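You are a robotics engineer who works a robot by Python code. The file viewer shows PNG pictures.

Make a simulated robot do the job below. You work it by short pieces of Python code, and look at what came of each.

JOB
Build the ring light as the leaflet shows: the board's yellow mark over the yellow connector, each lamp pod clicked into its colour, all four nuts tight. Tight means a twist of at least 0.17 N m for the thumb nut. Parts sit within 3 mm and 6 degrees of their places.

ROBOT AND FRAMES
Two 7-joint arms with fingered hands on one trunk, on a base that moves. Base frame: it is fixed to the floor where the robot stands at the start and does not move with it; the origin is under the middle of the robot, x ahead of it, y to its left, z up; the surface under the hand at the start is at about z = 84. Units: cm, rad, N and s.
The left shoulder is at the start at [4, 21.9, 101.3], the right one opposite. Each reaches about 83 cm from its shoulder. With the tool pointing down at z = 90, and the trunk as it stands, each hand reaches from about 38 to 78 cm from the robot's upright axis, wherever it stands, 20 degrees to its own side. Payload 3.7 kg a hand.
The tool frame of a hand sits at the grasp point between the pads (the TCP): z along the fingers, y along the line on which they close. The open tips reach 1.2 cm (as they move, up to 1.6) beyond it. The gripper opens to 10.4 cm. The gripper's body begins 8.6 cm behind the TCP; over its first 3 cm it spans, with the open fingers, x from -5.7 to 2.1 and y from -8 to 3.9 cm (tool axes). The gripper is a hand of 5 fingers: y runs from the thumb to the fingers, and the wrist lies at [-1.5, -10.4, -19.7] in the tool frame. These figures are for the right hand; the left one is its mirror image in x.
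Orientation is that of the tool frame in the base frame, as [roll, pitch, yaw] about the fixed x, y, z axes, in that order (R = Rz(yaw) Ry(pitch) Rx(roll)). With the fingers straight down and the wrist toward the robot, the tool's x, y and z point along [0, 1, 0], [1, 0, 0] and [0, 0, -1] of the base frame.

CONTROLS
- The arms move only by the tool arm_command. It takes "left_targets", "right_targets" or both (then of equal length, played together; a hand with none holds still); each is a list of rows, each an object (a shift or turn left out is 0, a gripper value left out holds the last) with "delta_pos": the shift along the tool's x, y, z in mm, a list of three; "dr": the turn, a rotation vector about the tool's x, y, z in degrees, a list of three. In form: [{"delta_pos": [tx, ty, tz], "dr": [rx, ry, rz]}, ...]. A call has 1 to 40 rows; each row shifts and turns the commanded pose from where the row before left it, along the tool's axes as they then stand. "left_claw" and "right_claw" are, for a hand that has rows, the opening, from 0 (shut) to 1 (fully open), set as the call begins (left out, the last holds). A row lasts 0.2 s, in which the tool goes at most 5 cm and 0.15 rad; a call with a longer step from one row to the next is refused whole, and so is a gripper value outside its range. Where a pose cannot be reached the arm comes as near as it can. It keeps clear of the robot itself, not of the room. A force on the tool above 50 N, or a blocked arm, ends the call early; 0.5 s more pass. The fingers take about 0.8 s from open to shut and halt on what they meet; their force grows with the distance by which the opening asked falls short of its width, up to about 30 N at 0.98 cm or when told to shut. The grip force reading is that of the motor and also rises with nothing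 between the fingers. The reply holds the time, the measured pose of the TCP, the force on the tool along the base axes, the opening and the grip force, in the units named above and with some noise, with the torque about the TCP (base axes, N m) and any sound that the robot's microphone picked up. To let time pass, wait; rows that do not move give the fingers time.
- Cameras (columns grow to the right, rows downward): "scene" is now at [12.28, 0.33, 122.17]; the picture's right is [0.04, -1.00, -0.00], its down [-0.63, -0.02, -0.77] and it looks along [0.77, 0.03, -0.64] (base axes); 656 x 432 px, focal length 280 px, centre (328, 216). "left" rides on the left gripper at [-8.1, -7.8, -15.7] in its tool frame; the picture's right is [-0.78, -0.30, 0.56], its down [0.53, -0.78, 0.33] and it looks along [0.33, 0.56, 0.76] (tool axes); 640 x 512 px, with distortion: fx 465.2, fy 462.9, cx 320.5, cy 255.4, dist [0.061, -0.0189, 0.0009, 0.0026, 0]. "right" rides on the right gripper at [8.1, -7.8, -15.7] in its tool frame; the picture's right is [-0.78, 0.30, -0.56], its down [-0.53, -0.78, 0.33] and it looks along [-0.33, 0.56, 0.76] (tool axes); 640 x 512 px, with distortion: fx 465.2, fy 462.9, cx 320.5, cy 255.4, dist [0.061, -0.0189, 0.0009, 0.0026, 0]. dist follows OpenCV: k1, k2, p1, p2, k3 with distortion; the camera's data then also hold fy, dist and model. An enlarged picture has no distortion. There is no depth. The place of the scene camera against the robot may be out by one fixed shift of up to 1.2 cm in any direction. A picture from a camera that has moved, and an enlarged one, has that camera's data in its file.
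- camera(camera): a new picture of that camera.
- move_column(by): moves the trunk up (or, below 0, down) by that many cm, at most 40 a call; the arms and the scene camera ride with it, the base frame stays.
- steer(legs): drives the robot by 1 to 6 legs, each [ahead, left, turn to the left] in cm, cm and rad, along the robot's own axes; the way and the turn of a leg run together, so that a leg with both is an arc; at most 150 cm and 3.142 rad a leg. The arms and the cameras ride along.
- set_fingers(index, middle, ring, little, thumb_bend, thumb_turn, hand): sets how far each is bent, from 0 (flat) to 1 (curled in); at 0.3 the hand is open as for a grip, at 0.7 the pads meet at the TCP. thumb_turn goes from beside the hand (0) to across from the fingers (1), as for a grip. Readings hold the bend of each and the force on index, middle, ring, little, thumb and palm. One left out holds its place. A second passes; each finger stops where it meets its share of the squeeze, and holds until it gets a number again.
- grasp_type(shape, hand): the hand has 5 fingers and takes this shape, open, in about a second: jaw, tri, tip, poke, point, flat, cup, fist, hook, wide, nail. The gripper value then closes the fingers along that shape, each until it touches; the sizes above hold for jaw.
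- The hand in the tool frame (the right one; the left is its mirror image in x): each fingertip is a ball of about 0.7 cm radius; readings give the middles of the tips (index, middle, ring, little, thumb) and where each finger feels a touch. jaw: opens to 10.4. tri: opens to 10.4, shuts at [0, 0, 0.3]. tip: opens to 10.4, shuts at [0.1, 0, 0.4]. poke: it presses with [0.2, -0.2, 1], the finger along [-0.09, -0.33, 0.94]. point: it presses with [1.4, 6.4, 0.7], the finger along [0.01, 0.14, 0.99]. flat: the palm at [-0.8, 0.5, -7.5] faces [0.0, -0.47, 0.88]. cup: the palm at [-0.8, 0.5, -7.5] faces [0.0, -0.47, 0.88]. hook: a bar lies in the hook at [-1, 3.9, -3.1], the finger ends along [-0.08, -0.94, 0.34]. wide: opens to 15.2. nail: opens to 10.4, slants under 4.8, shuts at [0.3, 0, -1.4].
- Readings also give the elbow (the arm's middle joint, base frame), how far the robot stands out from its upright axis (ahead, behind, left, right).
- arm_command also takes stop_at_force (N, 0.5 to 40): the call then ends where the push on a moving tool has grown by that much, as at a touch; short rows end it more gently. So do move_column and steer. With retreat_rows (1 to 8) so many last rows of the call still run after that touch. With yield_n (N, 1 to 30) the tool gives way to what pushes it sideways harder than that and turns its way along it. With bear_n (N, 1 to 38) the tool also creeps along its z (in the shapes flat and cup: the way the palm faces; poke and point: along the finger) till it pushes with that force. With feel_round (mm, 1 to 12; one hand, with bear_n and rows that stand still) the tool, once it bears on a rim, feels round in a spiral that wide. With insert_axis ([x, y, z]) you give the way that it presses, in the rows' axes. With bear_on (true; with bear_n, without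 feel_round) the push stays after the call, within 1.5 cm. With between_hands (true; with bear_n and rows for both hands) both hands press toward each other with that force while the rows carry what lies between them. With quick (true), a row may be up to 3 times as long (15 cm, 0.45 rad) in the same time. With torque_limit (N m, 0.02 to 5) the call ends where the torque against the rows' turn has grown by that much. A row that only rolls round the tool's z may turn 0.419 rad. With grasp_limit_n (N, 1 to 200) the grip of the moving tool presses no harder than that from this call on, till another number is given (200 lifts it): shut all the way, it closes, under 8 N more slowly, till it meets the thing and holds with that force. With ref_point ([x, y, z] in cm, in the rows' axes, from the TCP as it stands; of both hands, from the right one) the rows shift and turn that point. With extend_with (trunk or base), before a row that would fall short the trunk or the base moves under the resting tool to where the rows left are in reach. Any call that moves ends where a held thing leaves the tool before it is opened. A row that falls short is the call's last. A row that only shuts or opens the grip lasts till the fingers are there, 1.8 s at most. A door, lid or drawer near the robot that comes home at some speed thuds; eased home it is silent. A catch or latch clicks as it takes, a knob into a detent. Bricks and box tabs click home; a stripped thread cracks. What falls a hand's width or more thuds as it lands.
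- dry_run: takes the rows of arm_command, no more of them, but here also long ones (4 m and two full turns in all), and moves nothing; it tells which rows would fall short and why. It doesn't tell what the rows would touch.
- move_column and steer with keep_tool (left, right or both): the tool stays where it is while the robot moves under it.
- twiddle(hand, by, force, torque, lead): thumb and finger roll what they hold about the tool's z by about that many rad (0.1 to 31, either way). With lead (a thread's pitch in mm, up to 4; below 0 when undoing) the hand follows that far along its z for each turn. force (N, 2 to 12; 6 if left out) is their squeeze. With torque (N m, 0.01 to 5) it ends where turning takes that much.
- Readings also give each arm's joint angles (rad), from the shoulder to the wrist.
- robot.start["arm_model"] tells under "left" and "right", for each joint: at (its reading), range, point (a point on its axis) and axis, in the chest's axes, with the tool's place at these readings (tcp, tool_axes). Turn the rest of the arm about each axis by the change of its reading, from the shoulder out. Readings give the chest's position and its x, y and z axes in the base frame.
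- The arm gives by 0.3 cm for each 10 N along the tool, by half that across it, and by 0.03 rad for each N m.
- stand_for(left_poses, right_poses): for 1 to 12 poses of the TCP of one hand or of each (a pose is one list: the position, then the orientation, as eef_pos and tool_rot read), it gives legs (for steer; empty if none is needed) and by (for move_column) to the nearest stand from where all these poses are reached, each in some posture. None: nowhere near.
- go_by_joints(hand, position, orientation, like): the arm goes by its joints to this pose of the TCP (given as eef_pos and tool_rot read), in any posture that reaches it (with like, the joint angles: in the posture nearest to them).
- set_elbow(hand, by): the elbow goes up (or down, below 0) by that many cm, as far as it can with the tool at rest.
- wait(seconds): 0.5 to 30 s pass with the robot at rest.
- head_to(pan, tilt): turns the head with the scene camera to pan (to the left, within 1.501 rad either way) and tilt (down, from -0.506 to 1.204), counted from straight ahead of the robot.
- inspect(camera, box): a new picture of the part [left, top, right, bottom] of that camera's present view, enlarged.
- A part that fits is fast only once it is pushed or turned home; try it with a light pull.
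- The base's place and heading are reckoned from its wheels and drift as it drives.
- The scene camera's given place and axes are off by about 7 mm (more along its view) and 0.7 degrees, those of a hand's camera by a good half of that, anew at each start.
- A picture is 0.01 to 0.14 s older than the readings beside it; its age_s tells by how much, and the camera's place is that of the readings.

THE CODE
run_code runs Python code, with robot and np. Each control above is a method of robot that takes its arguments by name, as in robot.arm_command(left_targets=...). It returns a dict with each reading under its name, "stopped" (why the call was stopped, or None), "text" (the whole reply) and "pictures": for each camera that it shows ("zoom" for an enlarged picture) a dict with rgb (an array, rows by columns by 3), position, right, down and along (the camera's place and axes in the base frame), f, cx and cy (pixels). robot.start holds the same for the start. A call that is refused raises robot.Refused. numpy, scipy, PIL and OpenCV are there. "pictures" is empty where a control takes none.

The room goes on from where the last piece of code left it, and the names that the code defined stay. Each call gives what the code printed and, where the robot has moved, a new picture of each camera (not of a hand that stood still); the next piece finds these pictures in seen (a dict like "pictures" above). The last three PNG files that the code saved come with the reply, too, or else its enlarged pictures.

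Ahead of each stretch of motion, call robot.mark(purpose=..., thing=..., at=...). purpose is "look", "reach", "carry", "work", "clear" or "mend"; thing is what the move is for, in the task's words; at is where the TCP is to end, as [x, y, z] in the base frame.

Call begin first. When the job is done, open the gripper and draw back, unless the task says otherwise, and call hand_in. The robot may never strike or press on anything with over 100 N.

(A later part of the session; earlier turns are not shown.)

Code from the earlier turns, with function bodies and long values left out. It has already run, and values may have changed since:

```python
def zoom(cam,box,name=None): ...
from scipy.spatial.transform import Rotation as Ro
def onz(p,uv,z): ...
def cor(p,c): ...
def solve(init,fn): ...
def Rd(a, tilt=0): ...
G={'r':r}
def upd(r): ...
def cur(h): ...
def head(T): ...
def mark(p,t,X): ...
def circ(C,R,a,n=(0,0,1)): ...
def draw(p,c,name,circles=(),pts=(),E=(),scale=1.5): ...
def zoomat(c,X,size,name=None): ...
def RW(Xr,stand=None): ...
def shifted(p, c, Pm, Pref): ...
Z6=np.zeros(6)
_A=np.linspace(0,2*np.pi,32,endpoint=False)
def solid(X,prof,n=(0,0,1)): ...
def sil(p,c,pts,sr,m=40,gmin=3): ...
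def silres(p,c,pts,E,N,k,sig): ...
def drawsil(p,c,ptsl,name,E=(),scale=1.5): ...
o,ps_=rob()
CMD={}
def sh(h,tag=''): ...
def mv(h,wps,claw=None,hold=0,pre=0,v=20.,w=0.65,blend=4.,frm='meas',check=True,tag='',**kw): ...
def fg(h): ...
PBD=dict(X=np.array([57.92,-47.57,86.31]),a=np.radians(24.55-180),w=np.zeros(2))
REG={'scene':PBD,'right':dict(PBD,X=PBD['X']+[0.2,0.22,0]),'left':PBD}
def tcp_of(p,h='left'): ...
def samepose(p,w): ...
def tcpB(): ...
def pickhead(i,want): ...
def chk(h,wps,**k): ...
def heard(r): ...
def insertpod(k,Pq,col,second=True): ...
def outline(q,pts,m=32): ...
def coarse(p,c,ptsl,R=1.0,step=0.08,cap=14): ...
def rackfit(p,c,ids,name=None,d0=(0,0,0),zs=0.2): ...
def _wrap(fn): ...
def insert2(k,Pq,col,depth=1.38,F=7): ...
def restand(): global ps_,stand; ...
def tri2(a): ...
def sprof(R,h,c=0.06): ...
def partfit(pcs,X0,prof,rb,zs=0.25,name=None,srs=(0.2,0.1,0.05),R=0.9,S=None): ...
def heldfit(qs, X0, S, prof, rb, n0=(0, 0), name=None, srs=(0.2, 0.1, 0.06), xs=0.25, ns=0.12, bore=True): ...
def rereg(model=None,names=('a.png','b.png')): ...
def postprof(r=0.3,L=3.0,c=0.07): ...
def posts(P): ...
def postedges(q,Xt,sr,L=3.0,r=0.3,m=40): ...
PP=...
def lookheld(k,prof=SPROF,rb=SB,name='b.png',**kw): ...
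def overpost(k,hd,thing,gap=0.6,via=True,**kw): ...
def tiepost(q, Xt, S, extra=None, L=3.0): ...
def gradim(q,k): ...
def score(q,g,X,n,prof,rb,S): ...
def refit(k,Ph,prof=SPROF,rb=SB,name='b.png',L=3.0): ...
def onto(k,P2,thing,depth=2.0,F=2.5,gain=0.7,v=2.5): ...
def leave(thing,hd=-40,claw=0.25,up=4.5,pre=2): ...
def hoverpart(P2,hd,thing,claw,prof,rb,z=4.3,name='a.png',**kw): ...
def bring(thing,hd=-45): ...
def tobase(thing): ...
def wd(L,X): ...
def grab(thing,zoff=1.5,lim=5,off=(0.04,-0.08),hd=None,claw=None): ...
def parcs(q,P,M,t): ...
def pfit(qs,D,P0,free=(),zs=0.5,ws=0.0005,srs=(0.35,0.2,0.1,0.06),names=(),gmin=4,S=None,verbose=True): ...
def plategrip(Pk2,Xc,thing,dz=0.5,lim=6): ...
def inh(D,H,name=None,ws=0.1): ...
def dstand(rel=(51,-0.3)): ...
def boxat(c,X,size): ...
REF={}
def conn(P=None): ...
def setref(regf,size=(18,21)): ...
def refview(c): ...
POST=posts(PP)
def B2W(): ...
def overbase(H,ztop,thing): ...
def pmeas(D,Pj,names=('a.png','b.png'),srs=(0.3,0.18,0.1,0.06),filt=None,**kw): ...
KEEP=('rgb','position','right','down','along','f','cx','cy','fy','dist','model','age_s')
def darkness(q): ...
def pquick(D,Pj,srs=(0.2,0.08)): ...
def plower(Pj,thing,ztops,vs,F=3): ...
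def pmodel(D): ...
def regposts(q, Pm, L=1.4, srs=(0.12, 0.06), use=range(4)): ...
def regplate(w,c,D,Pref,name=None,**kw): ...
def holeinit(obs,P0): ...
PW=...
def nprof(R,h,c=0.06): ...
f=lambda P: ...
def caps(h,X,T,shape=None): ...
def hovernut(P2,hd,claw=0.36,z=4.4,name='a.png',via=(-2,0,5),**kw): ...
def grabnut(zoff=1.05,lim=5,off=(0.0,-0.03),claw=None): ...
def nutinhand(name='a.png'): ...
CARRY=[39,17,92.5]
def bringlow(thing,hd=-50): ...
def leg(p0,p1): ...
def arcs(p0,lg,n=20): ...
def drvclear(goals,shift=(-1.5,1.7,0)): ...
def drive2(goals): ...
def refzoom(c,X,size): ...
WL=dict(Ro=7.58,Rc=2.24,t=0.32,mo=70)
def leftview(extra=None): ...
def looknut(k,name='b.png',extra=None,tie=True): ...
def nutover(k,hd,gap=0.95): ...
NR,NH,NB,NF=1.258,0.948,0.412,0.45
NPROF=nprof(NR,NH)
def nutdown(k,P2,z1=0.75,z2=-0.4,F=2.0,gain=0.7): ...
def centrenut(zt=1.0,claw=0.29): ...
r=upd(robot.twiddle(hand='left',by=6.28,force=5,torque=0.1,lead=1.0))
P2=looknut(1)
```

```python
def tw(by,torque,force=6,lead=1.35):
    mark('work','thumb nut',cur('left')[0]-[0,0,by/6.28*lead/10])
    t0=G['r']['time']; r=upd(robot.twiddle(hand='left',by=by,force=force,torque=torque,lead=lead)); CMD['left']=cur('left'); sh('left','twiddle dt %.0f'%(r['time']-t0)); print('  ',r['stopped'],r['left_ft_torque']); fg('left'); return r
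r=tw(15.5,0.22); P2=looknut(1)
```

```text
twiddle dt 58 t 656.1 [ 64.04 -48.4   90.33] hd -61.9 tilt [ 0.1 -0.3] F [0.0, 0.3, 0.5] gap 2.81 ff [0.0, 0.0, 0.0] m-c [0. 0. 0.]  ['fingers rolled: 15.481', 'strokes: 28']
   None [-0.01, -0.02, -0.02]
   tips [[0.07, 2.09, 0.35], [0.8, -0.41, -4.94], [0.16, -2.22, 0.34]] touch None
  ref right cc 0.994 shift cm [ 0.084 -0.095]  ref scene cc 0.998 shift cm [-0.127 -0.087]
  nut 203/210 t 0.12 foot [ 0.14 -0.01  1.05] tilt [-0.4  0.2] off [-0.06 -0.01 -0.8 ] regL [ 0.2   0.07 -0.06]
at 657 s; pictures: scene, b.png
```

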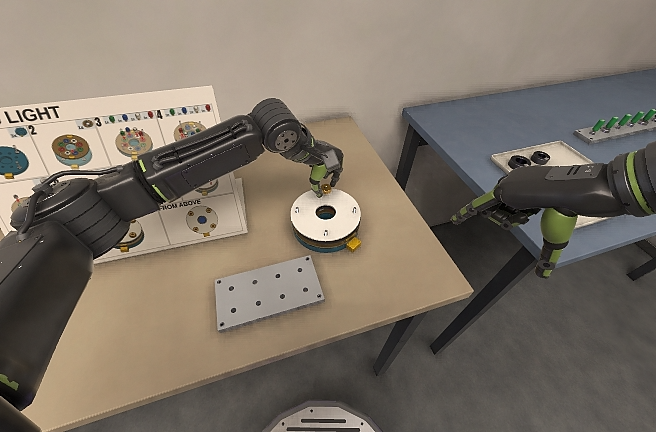

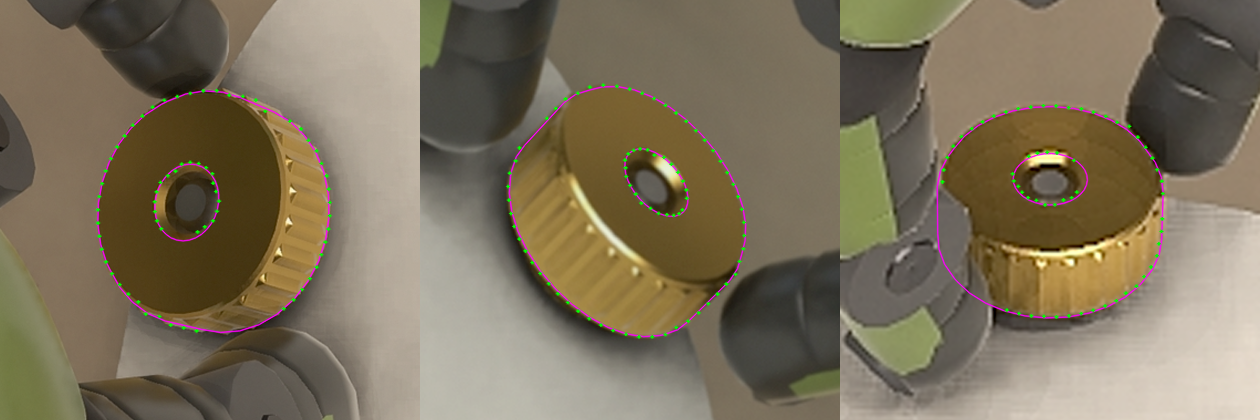

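```python
r=tw(8,0.22,lead=1.0); print(r['text'].split('head pan')[1]); P2=looknut(1); zoomat('right',REG['right']['X']+[0,0,2],20,'a.png')
```

```text
twiddle dt 46 t 702.2 [ 63.35 -49.06  90.82] hd -40.8 tilt [ 0.2 -0.7] F [0.0, -0.2, 0.2] gap 4.19 ff [0.0, 0.1, 0.0] m-c [0. 0. 0.] it turns too hard, or the strokes slip, at about 0.03 N m ['fingers rolled: 1.082', 'strokes: 2']
   it turns too hard, or the strokes slip, at about 0.03 N m [0.0, 0.01, 0.03]
   tips [[0.02, 2.7, 0.41], [0.81, -0.46, -4.66], [0.04, -2.78, 0.33]] touch None
, tilt: [0.0, 0.848]
fingers rolled: 1.082
strokes: 2
stopped: it turns too hard, or the strokes slip, at about 0.03 N m
  ref right cc 0.997 shift cm [ 0.991 -0.03 ]  ref scene cc 0.991 shift cm [-0.043 -0.996]
  nut 68/82 t 0.16 foot [ 0.07 -0.06  1.08] tilt [1.2 3. ] off [-1.44 -0.6  -0.38] regL [ 0.83 -0.12  0.  ]
at 705 s; pictures: scene, left, b.png, a.png
```

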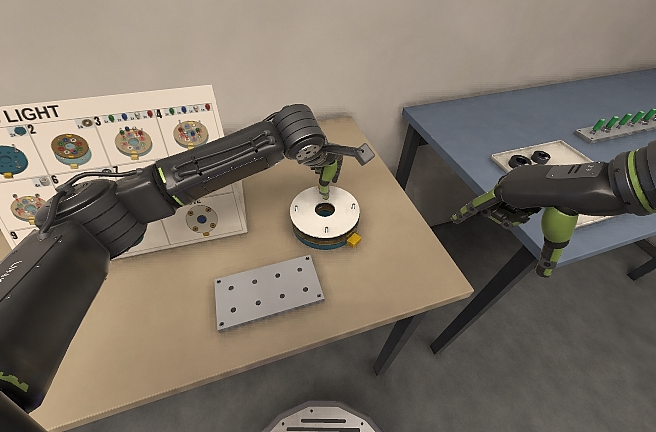

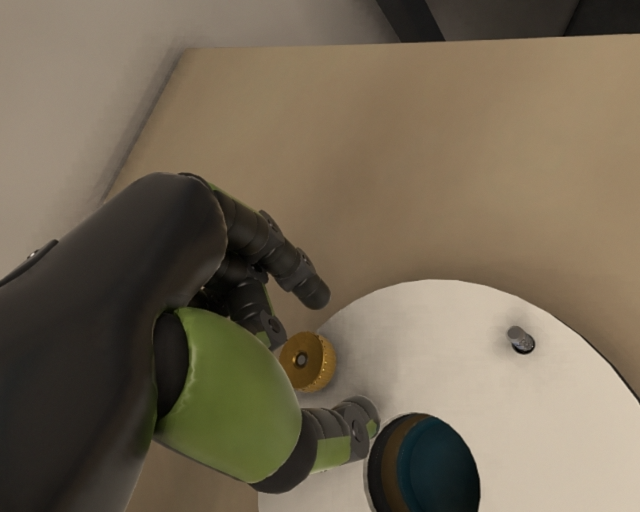

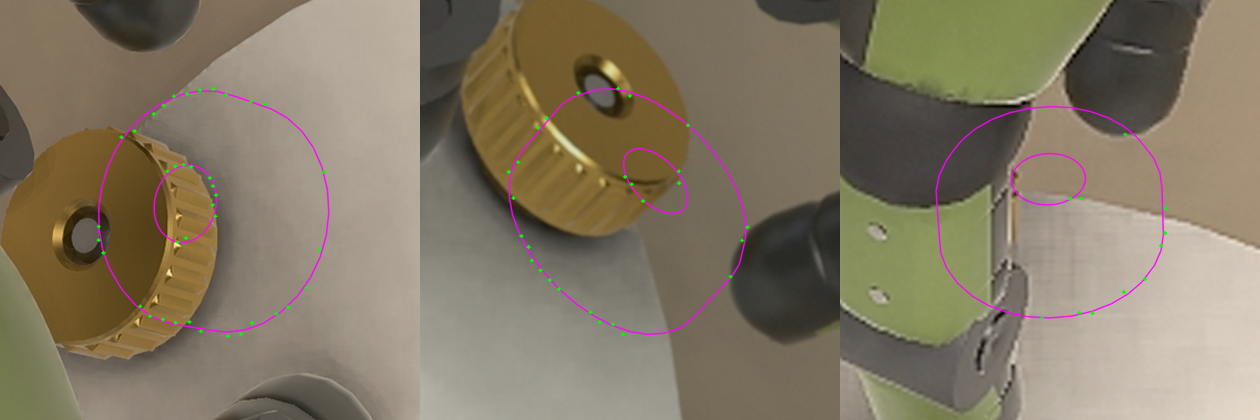

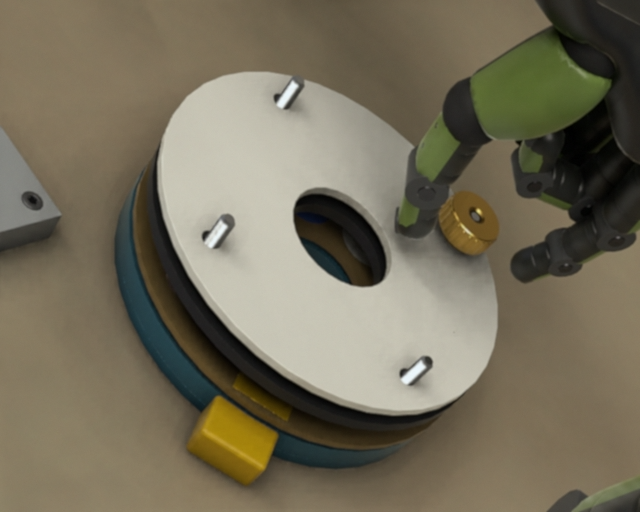

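```python
OUT=[39,17,97]
def leave2(thing,hd=-35,claw=0.36,up=4,pre=0):
    X,T=CMD['left']; Xc_=RW(OUT); mark('clear',thing,Xc_)
    wp=[(X+[0,0,up],T,12,1.5),(Xc_,Rd(ps_+hd),20)]; chk('left',wp)
    return mv('left',wp,claw=claw,pre=pre,frm='cmd',tag='up')
leave2('thumb nut',claw=0.42)
w=zoomat('scene',REG['scene']['X']+[0,0,2],19,'a.png'); q=cor(w,'scene')
def findplate(w,c,R=2.0):
    q=cor(w,c); X0=PW['X']+(REG[c]['X']-PBD['X'])*[1,1,0]
    d=coarse(q,Z6,[circ(X0,7.58,_A),circ(X0,2.24,_A)],R=R,step=0.1); P=pfit([q],WL,dict(X=X0+d,a=0.),zs=0.001,srs=(0.3,0.12,0.06),verbose=False)
    # turn from the connector's yellow top
    I=w['rgb'].astype(int); best=[]
    for da in np.radians(np.arange(-25,25,0.5)):
        a=REG[c]['a']+da; u=np.array([np.cos(a),np.sin(a),0]); v=np.array([-u[1],u[0],0]); k=q['f']/np.linalg.norm(P['X']-q['position'])
        best.append(da)
    return P
Pn=findplate(w,'scene'); print(Pn['X']); draw(q,Z6,'a.png',[(Pn['X'],7.58),(Pn['X'],2.24)])
zoomat('left',Pn['X']+[5,-2,0],8,'b.png')
```

```text
up t 707.7 [ 53.4  -26.43  97.16] hd -55.9 tilt [ 0.1 -0.2] F [-0.4, -0.3, -0.1] gap 4.36 ff [0.1, 0.1, 0.0] m-c [ 0.09 -0.08  0.11]  
[ 58.909 -46.25   88.829]
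at 709 s; pictures: scene, left, a.png, b.png
```

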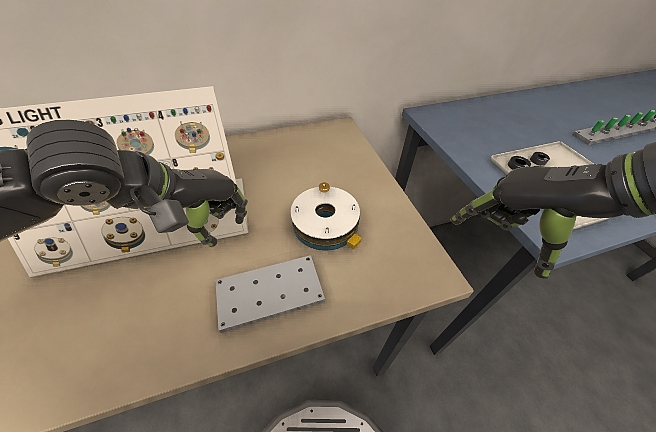

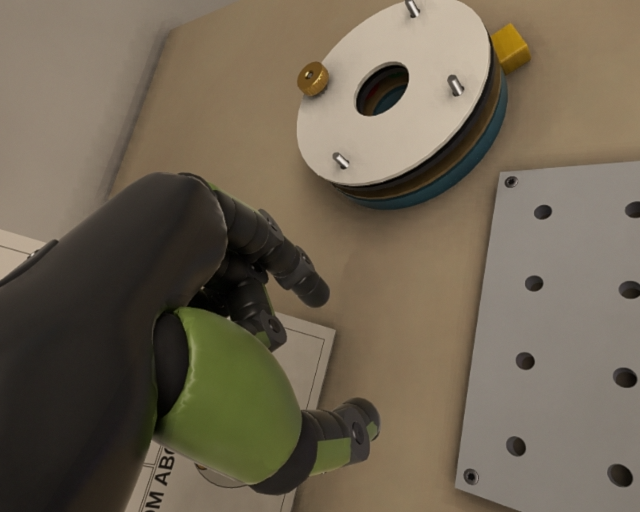

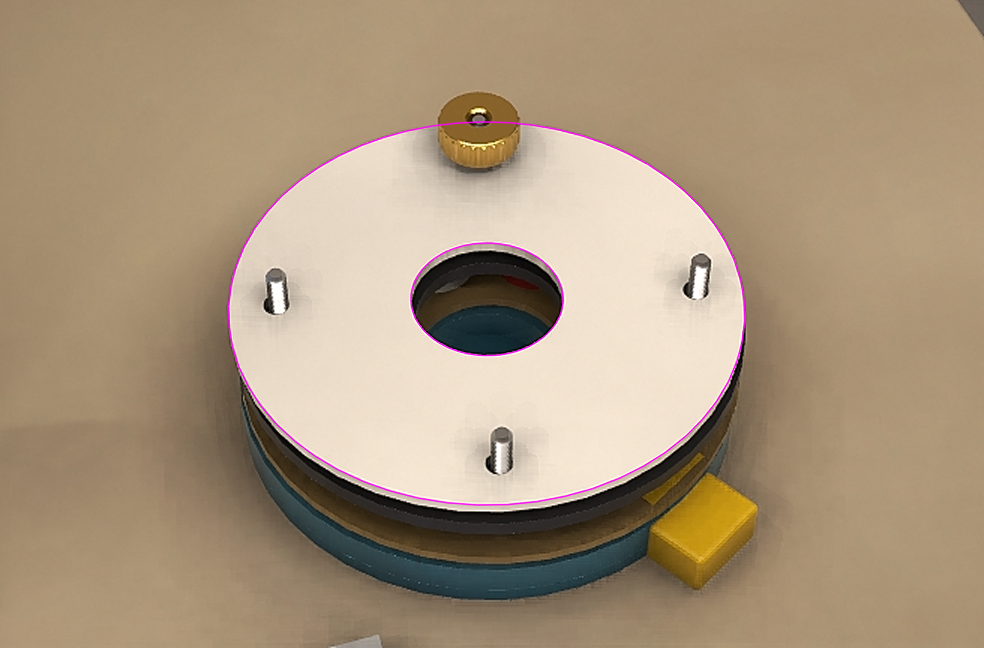

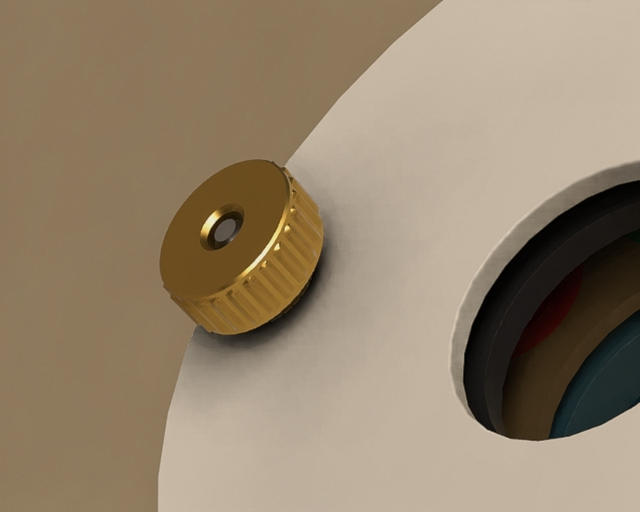

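```python
DONE={1}; ZN=-0.83
def items(P):
    Rz=Ro.from_euler('z',P['a']-PBD['a']).as_matrix(); pp=[np.r_[P['X'][:2],PBD['X'][2]]+Rz@(x-PBD['X']) for x in POST]
    return pp,[solid(x+[0,0,ZN],NPROF) if k in DONE else solid(x,postprof(0.285,1.0)) for k,x in enumerate(pp)]
def regall(w,c,name=None,R=1.6,da=8,skip=(),S=None):
    q=cor(w,c); X0=PW['X']+(REG[c]['X']-PBD['X'])*[1,1,0]
    d=coarse(q,Z6,[circ(X0,7.58,_A),circ(X0,2.24,_A)],R=R,step=0.1); Pp=pfit([q],WL,dict(X=X0+d,a=0.),zs=0.001,srs=(0.3,0.12,0.06),verbose=False,S=S)
    C=Pp['X'][:2]+(PP['X']-PW['X'])[:2]*0.5+(PBD['X']-PP['X'])[:2]; k=q['f']/np.linalg.norm(Pp['X']-q['position']); g=gradim(q,k); H_,W_=q['rgb'].shape[:2]; As=REG[c]['a']+np.radians(np.arange(-da,da+.01,0.4)); sc=[]
    use=[j for j in range(4) if j not in skip]
    for a in As:
        O=[outline(q,x) for j,x in enumerate(items(dict(X=C,a=a))[1]) if j in use]; V=np.concatenate([o[0] for o in O]); N=np.concatenate([o[1] for o in O])
        u=np.clip(V[:,0].astype(int),0,W_-1); v=np.clip(V[:,1].astype(int),0,H_-1); sc.append(np.minimum(np.linalg.norm(g[0][v,u]*N[:,:1]+g[1][v,u]*N[:,1:],axis=1),20).mean())
    P=dict(X=C.copy(),a=As[int(np.argmax(sc))]); a0=P['a']
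    for sr in (0.15,0.07):
        pp,so=items(P); ob=[(j,*(sil(q,Z6,so[j],sr,m=40,gmin=2) if j in DONE else postedges(q,pp[j],sr,L=1.0,r=0.285))) for j in use]
        P,sd,s=solve(P,lambda P:(lambda so:[silres(q,Z6,so[j],E,N,k,0.025) for j,E,N,k in ob if len(E)])(items(P)[1])+[(P['X']-C)/0.06,[(P['a']-a0)/0.02]])
    print('  reg',c,np.round(P['X'],2),'a %.2f'%np.degrees(P['a']),'vs plate',np.round(P['X']-C,2),'inl %d/%d'%((np.abs(s.fun)<1.3).sum(),len(s.fun)))
    if name: drawsil(q,Z6,items(P)[1]+[circ(Pp['X'],7.58,_A)],name,np.concatenate([o[1] for o in ob]))
    G.setdefault('plate',{})[c]=PBD['X']+Ro.from_euler('z',PBD['a']-P['a']).as_matrix()@(Pp['X']-np.r_[P['X'],PBD['X'][2]])
    return dict(X=np.r_[P['X'],PBD['X'][2]],a=P['a'],w=np.zeros(2))
def newref(names=(None,None),**kw):
    setref(lambda w,c:regall(w,c,dict(zip(('scene','right'),names))[c],**kw))
    for c in REF: REF[c]['q']={k:v for k,v in REF[c]['q'].items() if k in KEEP}
    PW['X']=np.r_[((G['plate']['scene']+G['plate']['right'])/2)[:2],88.83]
TH0=-21.8+np.degrees(REG['scene']['a']-PBD['a'])
newref(('a.png','b.png'))
def dstand(rel=(51,0.3)):
    C=(REG['scene']['X']+REG['right']['X'])/2; o=C-Ro.from_euler('z',TH0,degrees=True).as_matrix()@np.r_[rel,0]; return (o[0],o[1],TH0)
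Tst=(25.5,16,0); print(drvclear([Tst]),drvclear([(16,4,-6),Tst]))
```

```text
reg scene [ 58.94 -46.4 ] a -151.16 vs plate [-0.   -0.05] inl 124/124
  reg right [ 58.72 -46.33] a -151.14 vs plate [-0.02 -0.05] inl 99/125
[1.8 8.5] [6.4 8.5]
at 713 s; pictures: a.png, b.png
```

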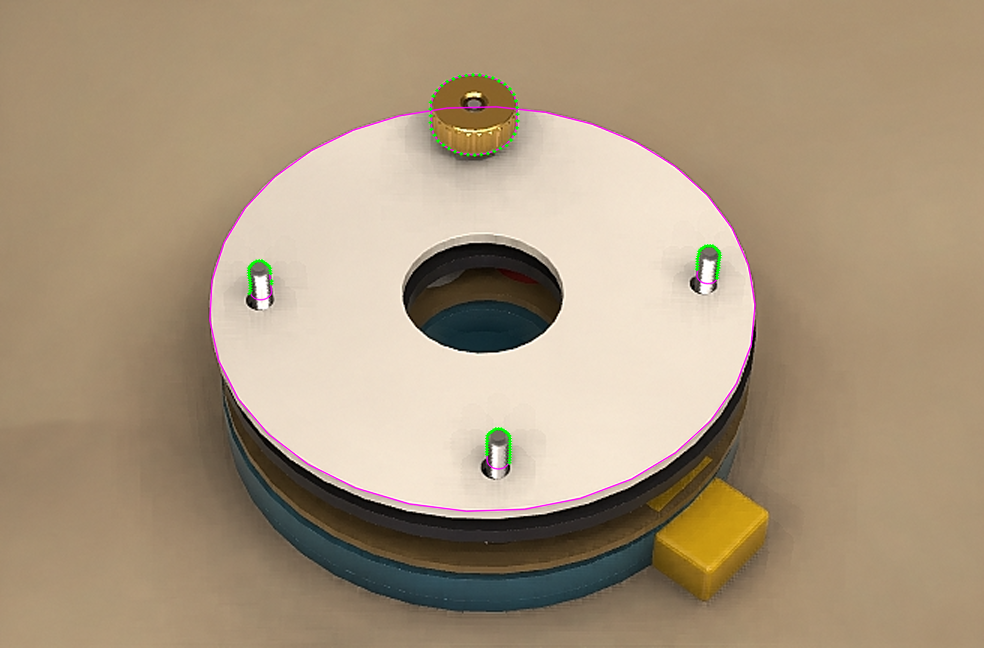

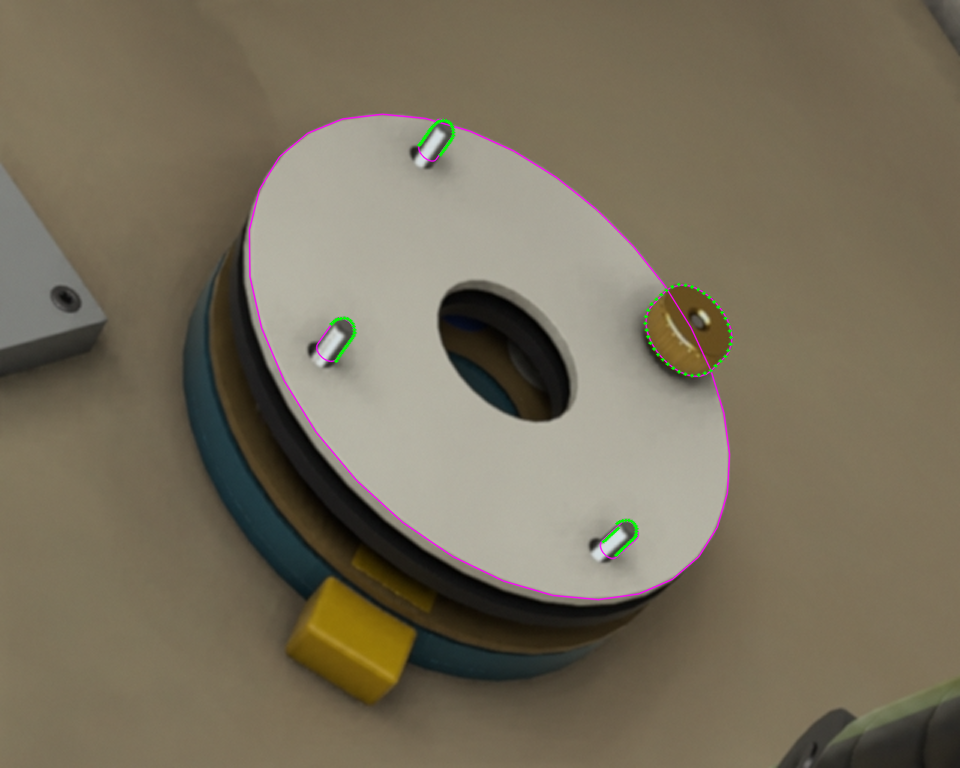

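```python
from scipy import ndimage as ndi
def findnuts(name=None):
    p=zoomat('scene',np.array([90,33,85.]),24,name); q=cor(p,'scene'); I=p['rgb'].astype(float)
    m=(I[...,0]>70)&(I[...,2]<0.45*I[...,0])&(I[...,1]<0.88*I[...,0])&(I[...,1]>0.5*I[...,0]); m=ndi.binary_fill_holes(ndi.binary_closing(m,iterations=2)); L,n=ndi.label(m); out=[]
    for i in range(1,n+1):
        yy,xx=np.nonzero(L==i)
        if len(xx)>350:
            X=onz(q,(xx.mean()+.5,yy.mean()+.5),85.25)
            if X[1]>14: out.append(X[:2]); print('nut',np.round(X,1),len(xx))
    return out
def fetchnut(near,hd,**kw):
    N_=findnuts('c.png'); P_=min(N_,key=lambda x:np.linalg.norm(x-near)) if N_ else near
    if np.linalg.norm(P_-near)>3: P_=np.array(near)
    return hovernut(P_,hd,**kw)
mark('reach','thumb nut',RW(OUT,Tst)); drive2([(16,4,-6),Tst])
Xs=fetchnut(np.array([91.6,37.1]),-25)
```

```text
drive [24.89, 15.48, 0.007] dt 8.7 None
nut [95.4 30.3 85.2] 1368
nut [91.5 37.1 85.2] 1505
[39.5 28.4 19.7 20.4]
hover t 719.5 [91.59 37.16 89.  ] hd -25.1 tilt [-0.1 -0. ] F [-0.8, 0.2, 0.8] gap 3.92 ff [0.0, 0.1, 0.1] m-c [0.04 0.04 0.18]  
   tips [[0.08, 2.61, 0.37], [0.82, -0.43, -4.73], [0.01, -2.7, 0.34]] touch None
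part [91.51 37.18 84.95] sd [0.02 0.01 0.04] inl 63/67
rel [-0.05  0.01 -4.05] head bottom in cmd z 84.77
at 719 s; pictures: scene, right, left, c.png, a.png
```

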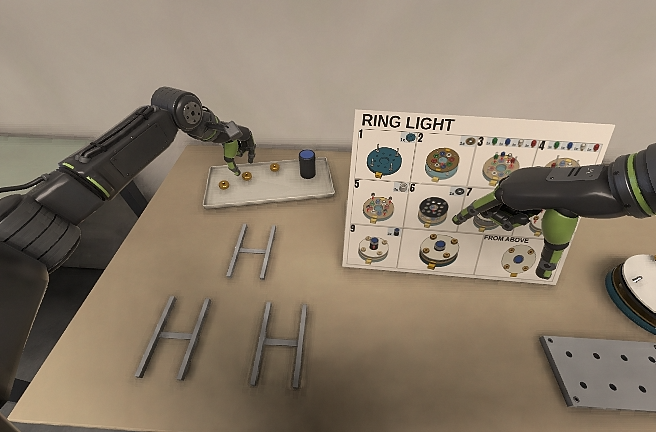

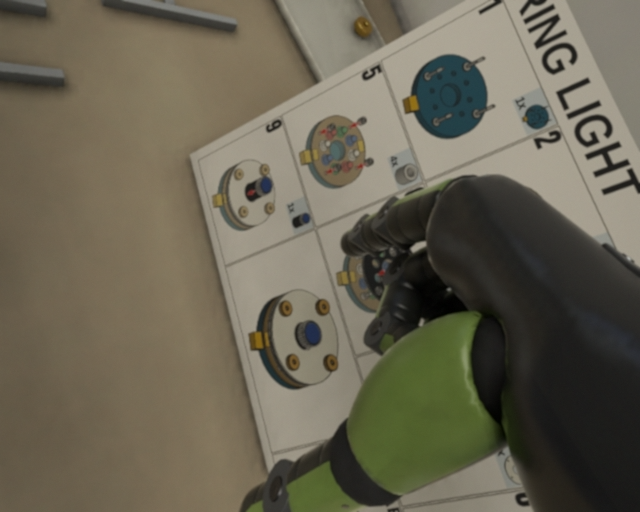

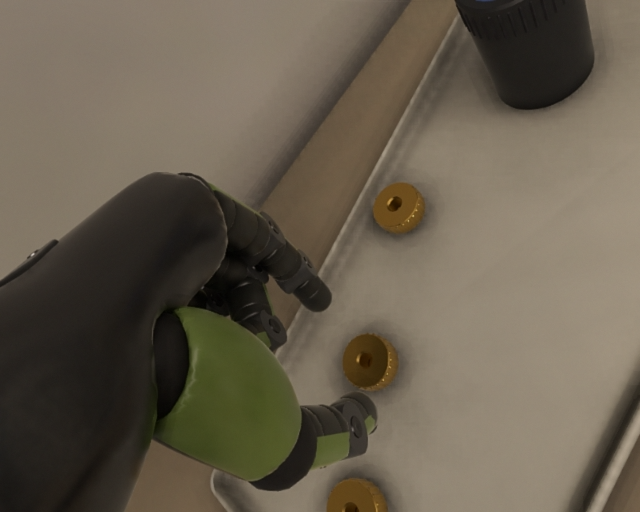

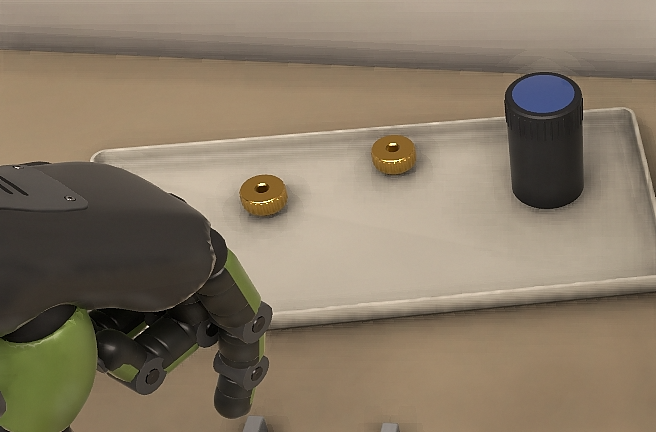

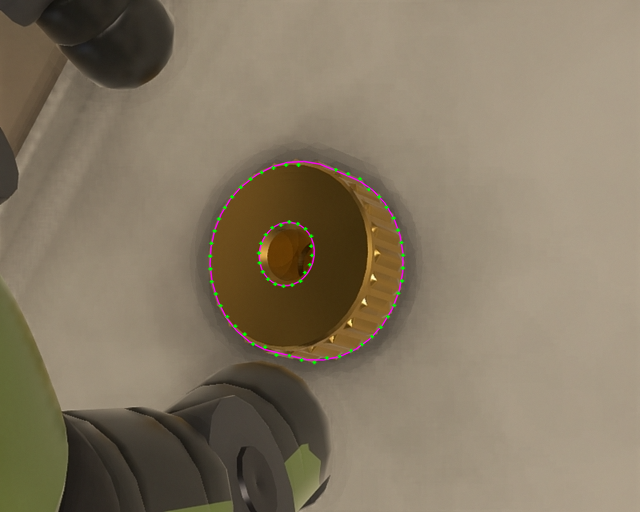

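```python
def nuttrip(k,hd,via=(16,2,-6)):
    ok=grabnut(zoff=0.98,off=(0.02,-0.06)); G['foot']=np.array([0,-0.06,0.98]); G['nt']=np.array([0,0,-1.])
    if not ok: nutinhand('b.png'); return None
    X,T=CMD['left']; Xc_=RW(CARRY); mark('carry','thumb nut',Xc_)
    wp=[(X+[0,0,2.2],T,4,0.6),(np.r_[X[:2]+[-4,1],92],T,15,3),(Xc_,Rd(ps_-50),20)]; chk('left',wp)
    mv('left',wp,frm='cmd',tag='carry',pre=1); fg('left'); Ph=nutinhand('c.png'); Xc,Tc=cur('left')
    if G['r']['left_finger forces'][4]<1.5 or np.abs(Ph['n']).max()>0.15: return None
    D_=dstand(); print(drvclear([via,D_])); mark('carry','thumb nut',RW(CARRY,D_)); drive2([via,D_]); newref()
    nutover(k,hd,gap=1.1); return looknut(k,extra='a.png')
P2=nuttrip(3,-62)
```

```text
down t 721.0 [91.55 37.04 85.87] hd -25.1 tilt [-0.1 -0. ] F [0.7, -1.0, 0.7] gap 3.92 ff [0.0, 0.0, 0.0] m-c [ 0.   -0.03  0.08]  
grip t 722.9 [91.48 37.26 85.89] hd -25.1 tilt [-0.1 -0. ] F [0.2, 0.4, -0.4] gap 1.94 ff [5.0, 0.0, 5.0] m-c [-0.05  0.13  0.07]  
   tips [[0.01, 1.51, 0.49], [0.77, -0.28, -5.44], [-0.02, -1.96, 0.29]] touch [[0.05, 1.0, 0.34], None, [0.04, -1.39, 0.33]]
carry t 727.3 [63.77 32.72 92.42] hd -49.5 tilt [-0.1  0.1] F [0.5, 0.2, 0.5] gap 1.83 ff [4.5, 0.0, 4.5] m-c [ 0.01 -0.02 -0.06]  
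   tips [[0.01, 1.51, 0.49], [0.77, -0.29, -5.72], [-0.13, -1.89, 0.3]] touch [[0.08, 0.94, 0.4], None, [0.01, -1.37, 0.27]]
  in hand [ 0.04 -0.26  0.98] [ 0.2 -0.3] 64/70
[4.  8.9]
drive [11.3, -28.69, -0.359] dt 3.7 None
  reg scene [ 59.06 -46.59] a -151.31 vs plate [ 0.02 -0.03] inl 126/127
  reg right [ 59.17 -46.4 ] a -151.33 vs plate [ 0.05 -0.03] inl 109/117
over t 735.3 [ 53.28 -44.7   92.16] hd -61.8 tilt [-0.1 -0. ] F [-0.1, -0.3, 0.1] gap 1.96 ff [2.9, 0.0, 2.8] m-c [ 0.06  0.02 -0.03]  
   tips [[0.01, 1.61, 0.33], [0.78, -0.24, -5.42], [0.0, -1.92, 0.29]] touch [[0.15, 1.17, 0.41], None, [0.19, -1.29, 0.31]]
  ref right cc 0.999 shift cm [-0.036 -0.066]  ref scene cc 0.999 shift cm [-0.007  0.018]
  nut 165/180 t 0.04 foot [ 0.17 -0.2   1.07] tilt [ 0.5 -1.1] off [0.1  0.28 1.17] regL [-0.01 -0.02 -0.15]
at 737 s; pictures: scene, right, left, c.png, a.png, b.png
```

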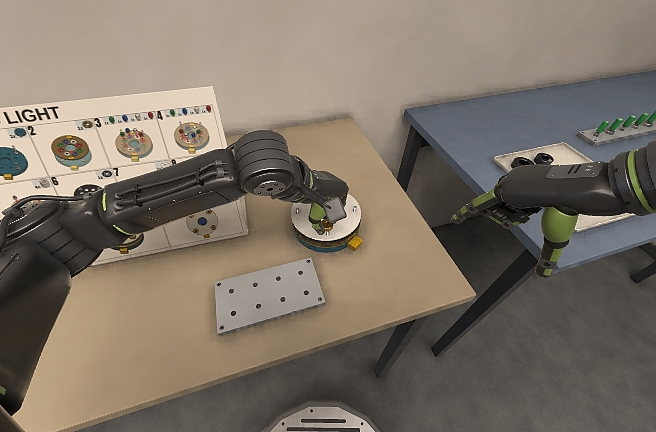

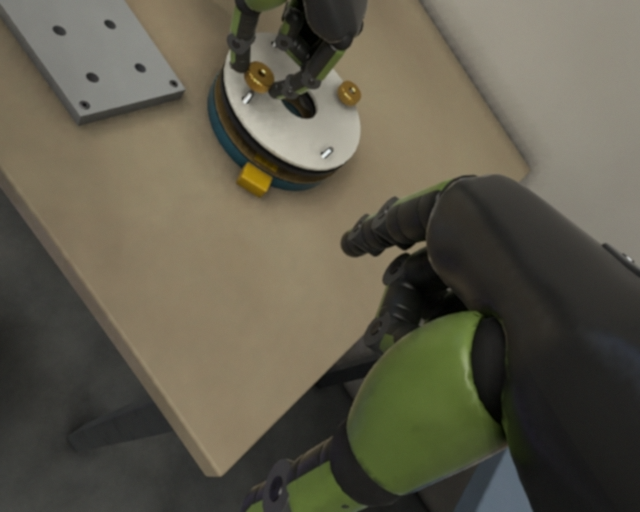

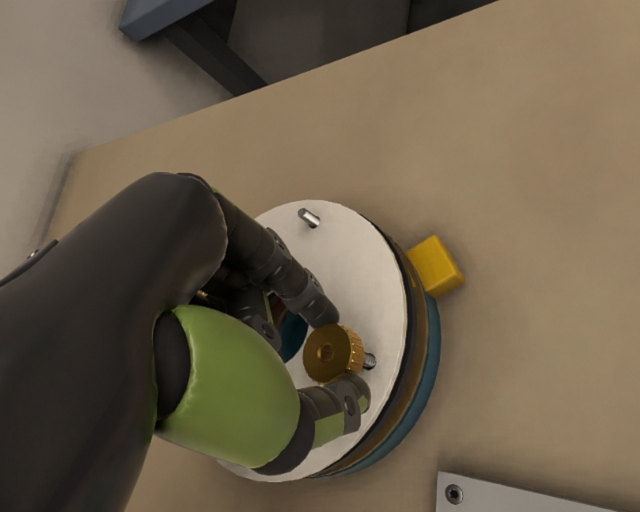

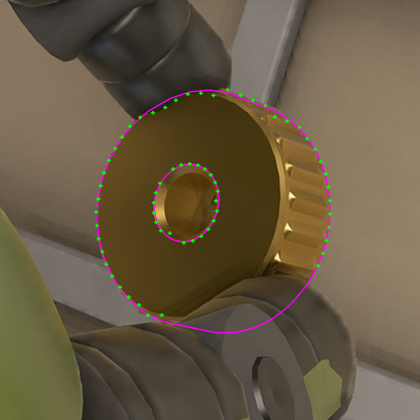

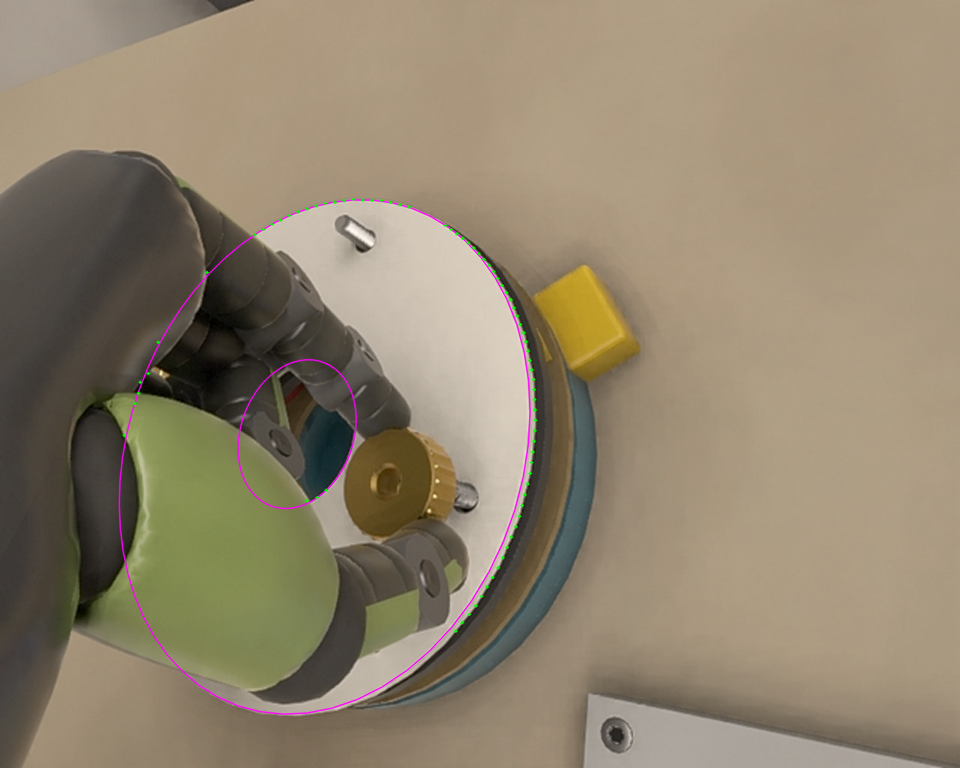

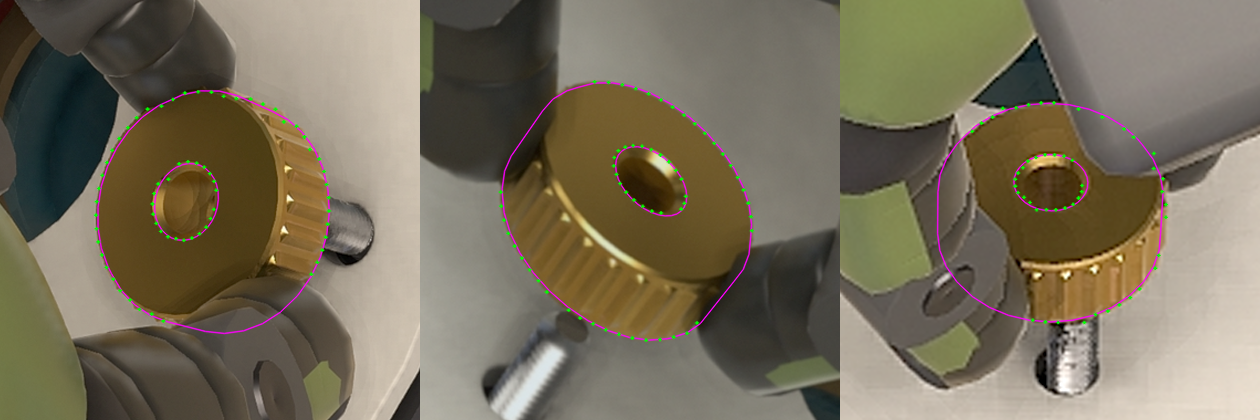

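```python
def setnut(k,P2):
    r=nutdown(k,P2,z2=-0.44); P2=looknut(k,'a.png'); off=P2['X']-POST[k]
    return np.linalg.norm(off[:2])<0.12 and off[2]<-0.25 and np.abs(P2['n']).max()<0.06
def tw(by,force=5,lead=1.25,**kw):
    mark('work','thumb nut',cur('left')[0]-[0,0,by/6.28*lead/10])
    t0=G['r']['time']; r=upd(robot.twiddle(hand='left',by=by,force=force,lead=lead,**kw)); CMD['left']=cur('left'); sh('left','twiddle dt %.0f'%(r['time']-t0)); return r
def rundown(k):
    centrenut(zt=1.0); r=tw(15.5); P2=looknut(k); z=P2['X'][2]-POST[k][2]
    if r['stopped'] is None and -0.8<z<-0.55:
        r=tw(min(10,(z+0.84)/0.125*6.28+1.0)); P2=looknut(k)
    return P2
if setnut(3,P2): P2=rundown(3)
```

```text
onto t 738.6 [ 53.07 -45.1   91.28] hd -61.8 tilt [ 0.4 -0.7] F [-0.4, 0.9, -0.1] gap 1.98 ff [2.5, 0.1, 3.0] m-c [0. 0. 0.] stopped in row 7 (left hand): the force on the tool changed by as much 
   tips [[0.01, 1.61, 0.33], [0.78, -0.24, -5.42], [0.07, -2.02, 0.3]] touch [[0.15, 0.98, 0.43], None, [0.24, -1.4, 0.25]]
  ref right cc 0.997 shift cm [-0.028 -0.071]  ref scene cc 0.999 shift cm [-0.003  0.015]
  nut 164/171 t 0.08 foot [ 0.25 -0.23  1.05] tilt [-4.5 -2.6] off [ 0.04 -0.07  0.21] regL [-0.04  0.15 -0.09]
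at 739 s; pictures: scene, left, a.png
```

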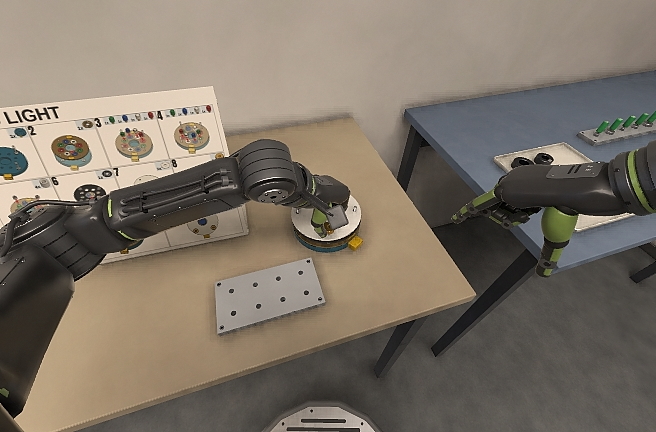

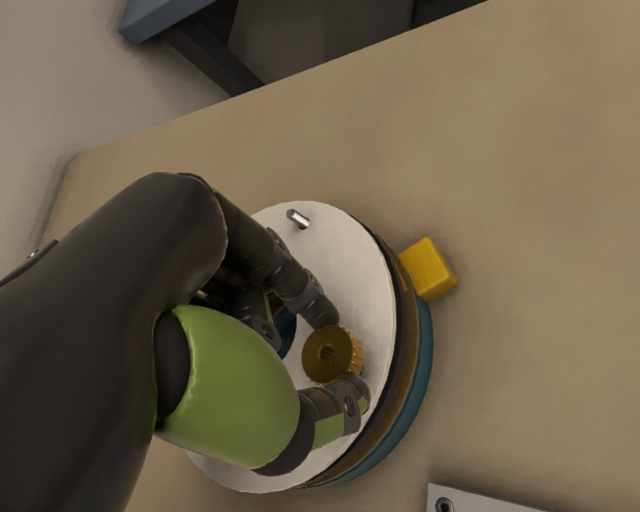

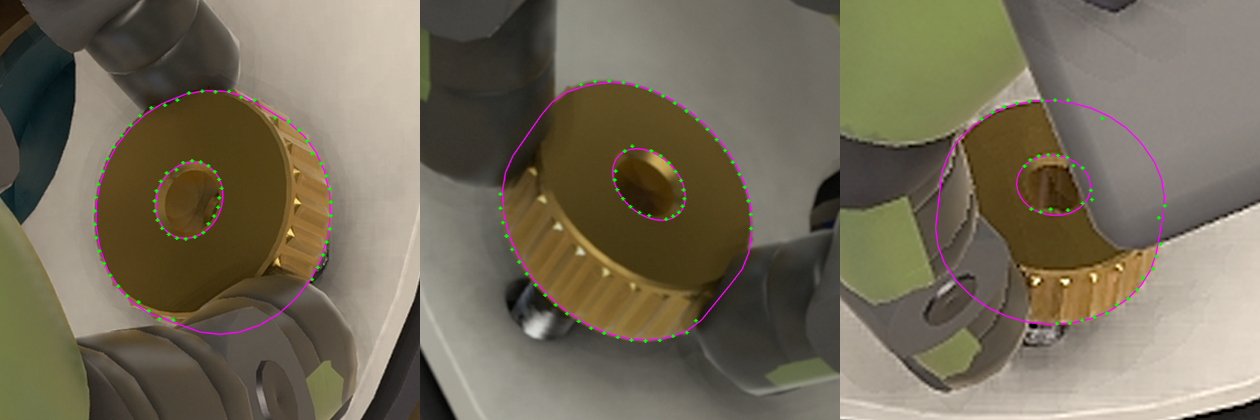

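```python
r=nutdown(3,P2,z1=0.14,z2=-0.44,F=3,gain=0.9); P2=looknut(3,'a.png')
```

```text
onto t 740.8 [ 52.93 -45.25  90.35] hd -61.8 tilt [ 0.8 -1.3] F [-1.6, 1.7, -0.5] gap 1.92 ff [1.6, 0.0, 3.4] m-c [0. 0. 0.] stopped in row 4 (left hand): the force on the tool changed by as much 
   tips [[0.07, 1.37, 0.42], [0.78, -0.24, -5.42], [-0.15, -2.02, 0.28]] touch [[0.06, 0.9, 0.41], None, [0.21, -1.42, 0.34]]
  ref right cc 0.996 shift cm [-0.022 -0.055]  ref scene cc 0.999 shift cm [ 0.017 -0.003]
  nut 111/129 t -0.24 foot [ 0.07 -0.46  0.55] tilt [ 0.1 -0.2] off [-0.35 -0.09 -0.1 ] regL [ 0.04  0.14 -0.14]
at 742 s; pictures: scene, left, a.png
```

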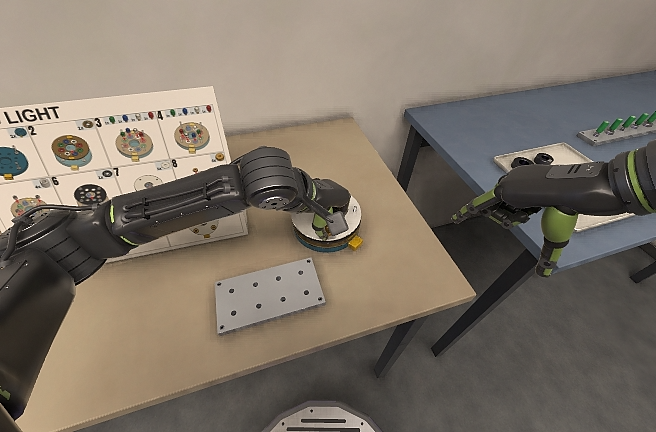

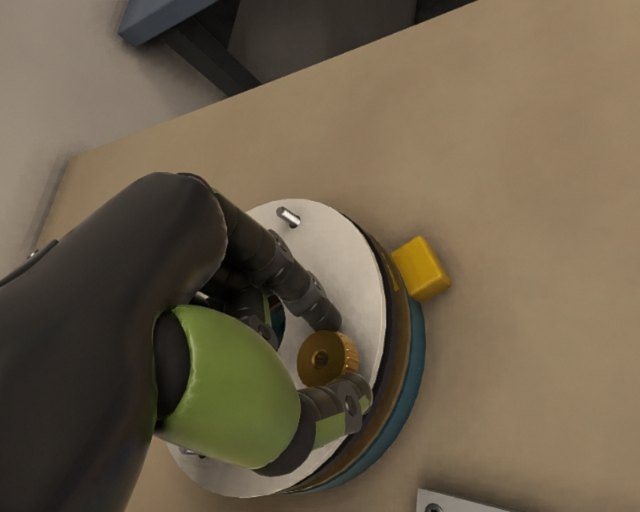

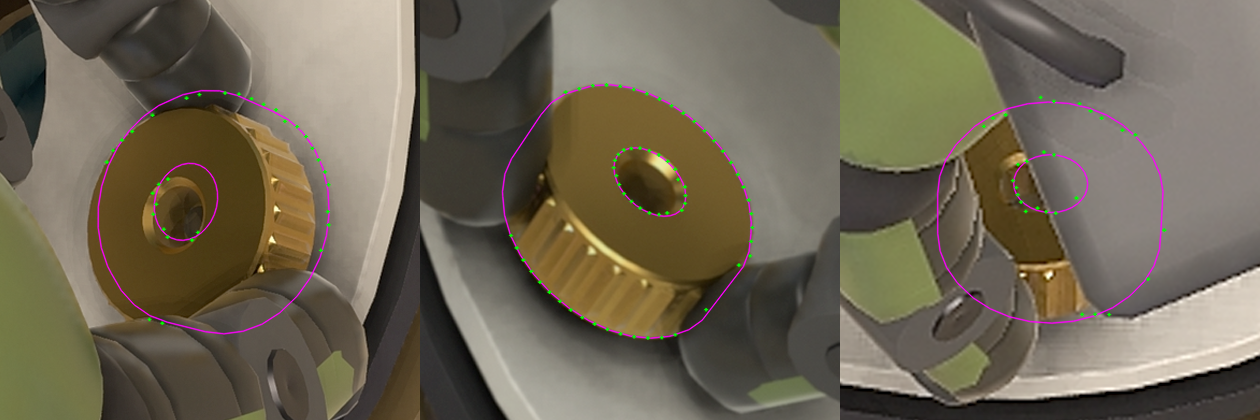

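```python
def lookon(k,z,name='b.png'):
    ql=leftview(); XB,TB=tcpB(); X0=POST[k]+[0,0,z]; qs=[ql]+[refzoom(c,X0,6) for c in ('right','scene')]; print(); G['qs']=qs
    S=caps('left',XB,TB); S=np.r_[S,[np.r_[XB+TB@np.array([-8.1,-7.8,-15.7])-ql['along']*3.0,2.9]]*0+[np.r_[0,0,0,0.01]]]
    P2=heldfit(qs,X0,S,NPROF,NB,name=name,srs=(0.2,0.1,0.05),xs=0.15,ns=0.05)
    G['foot']=TB.T@(P2['X']-XB); G['nt']=TB.T@P2['nv']
    print('  nut',P2['inl'],'foot',np.round(G['foot'],2),'tilt',np.round(np.degrees(P2['n']),1),'off',np.round(P2['X']-POST[k],2)); return P2
P2=lookon(3,-0.39)
```

```text
ref right cc 0.999 shift cm [-0.023 -0.044]  ref scene cc 0.999 shift cm [ 0.026 -0.002]
  nut 147/156 foot [ 0.38 -0.44  0.79] tilt [-1.4  0.4] off [-0.01 -0.02 -0.37]
at 745 s; pictures: b.png
```

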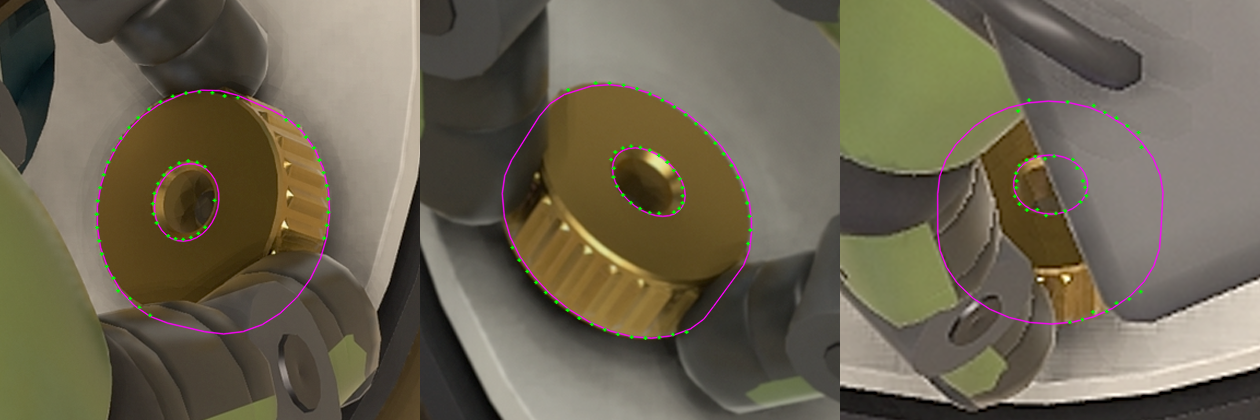

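```python
def rundown(k):
    centrenut(zt=1.0); r=tw(15.5); P2=lookon(k,-0.68); z=P2['X'][2]-POST[k][2]
    if r['stopped'] is None and -0.8<z<-0.55 and np.linalg.norm(G['foot'][:2])<0.4:
        r=tw(min(10,(z+0.84)/0.125*6.28+0.8)); P2=lookon(k,-0.83)
    return P2
P2=rundown(3)
```

```text
centre t 746.6 [ 53.17 -44.75  90.55] hd -61.8 tilt [ 0.3 -0.3] F [-0.1, 0.1, 0.3] gap 3.1 ff [0.0, 0.1, 0.0] m-c [ 0.06 -0.02  0.  ]  
   tips [[-0.01, 2.18, 0.39], [0.86, -0.44, -4.79], [-0.12, -2.33, 0.3]] touch None
twiddle dt 50 t 796.5 [ 53.18 -44.82  90.51] hd -61.8 tilt [ 0.3 -0.3] F [-0.3, 0.0, 0.2] gap 2.65 ff [0.0, 0.0, 0.0] m-c [0. 0. 0.]  ['fingers rolled: 15.481', 'strokes: 24']
  ref right cc 0.997 shift cm [-0.016 -0.078]  ref scene cc 0.999 shift cm [-0.01   0.002]
  nut 178/190 foot [-0.01 -0.17  1.12] tilt [-0.2 -1.5] off [ 0.    0.   -0.77]
twiddle dt 26 t 822.0 [ 53.19 -44.78  90.59] hd -61.8 tilt [ 0.3 -0.3] F [0.1, 0.0, 0.0] gap 3.21 ff [0.1, 0.0, 0.0] m-c [0. 0. 0.]  ['fingers rolled: 4.503', 'strokes: 11']
  ref right cc 0.997 shift cm [-0.013 -0.079]  ref scene cc 0.999 shift cm [-0.011 -0.   ]
  nut 175/183 foot [ 0.01 -0.12  1.34] tilt [-0.8 -0.2] off [ 0.01 -0.01 -0.81]
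at 823 s; pictures: scene, left, b.png
```

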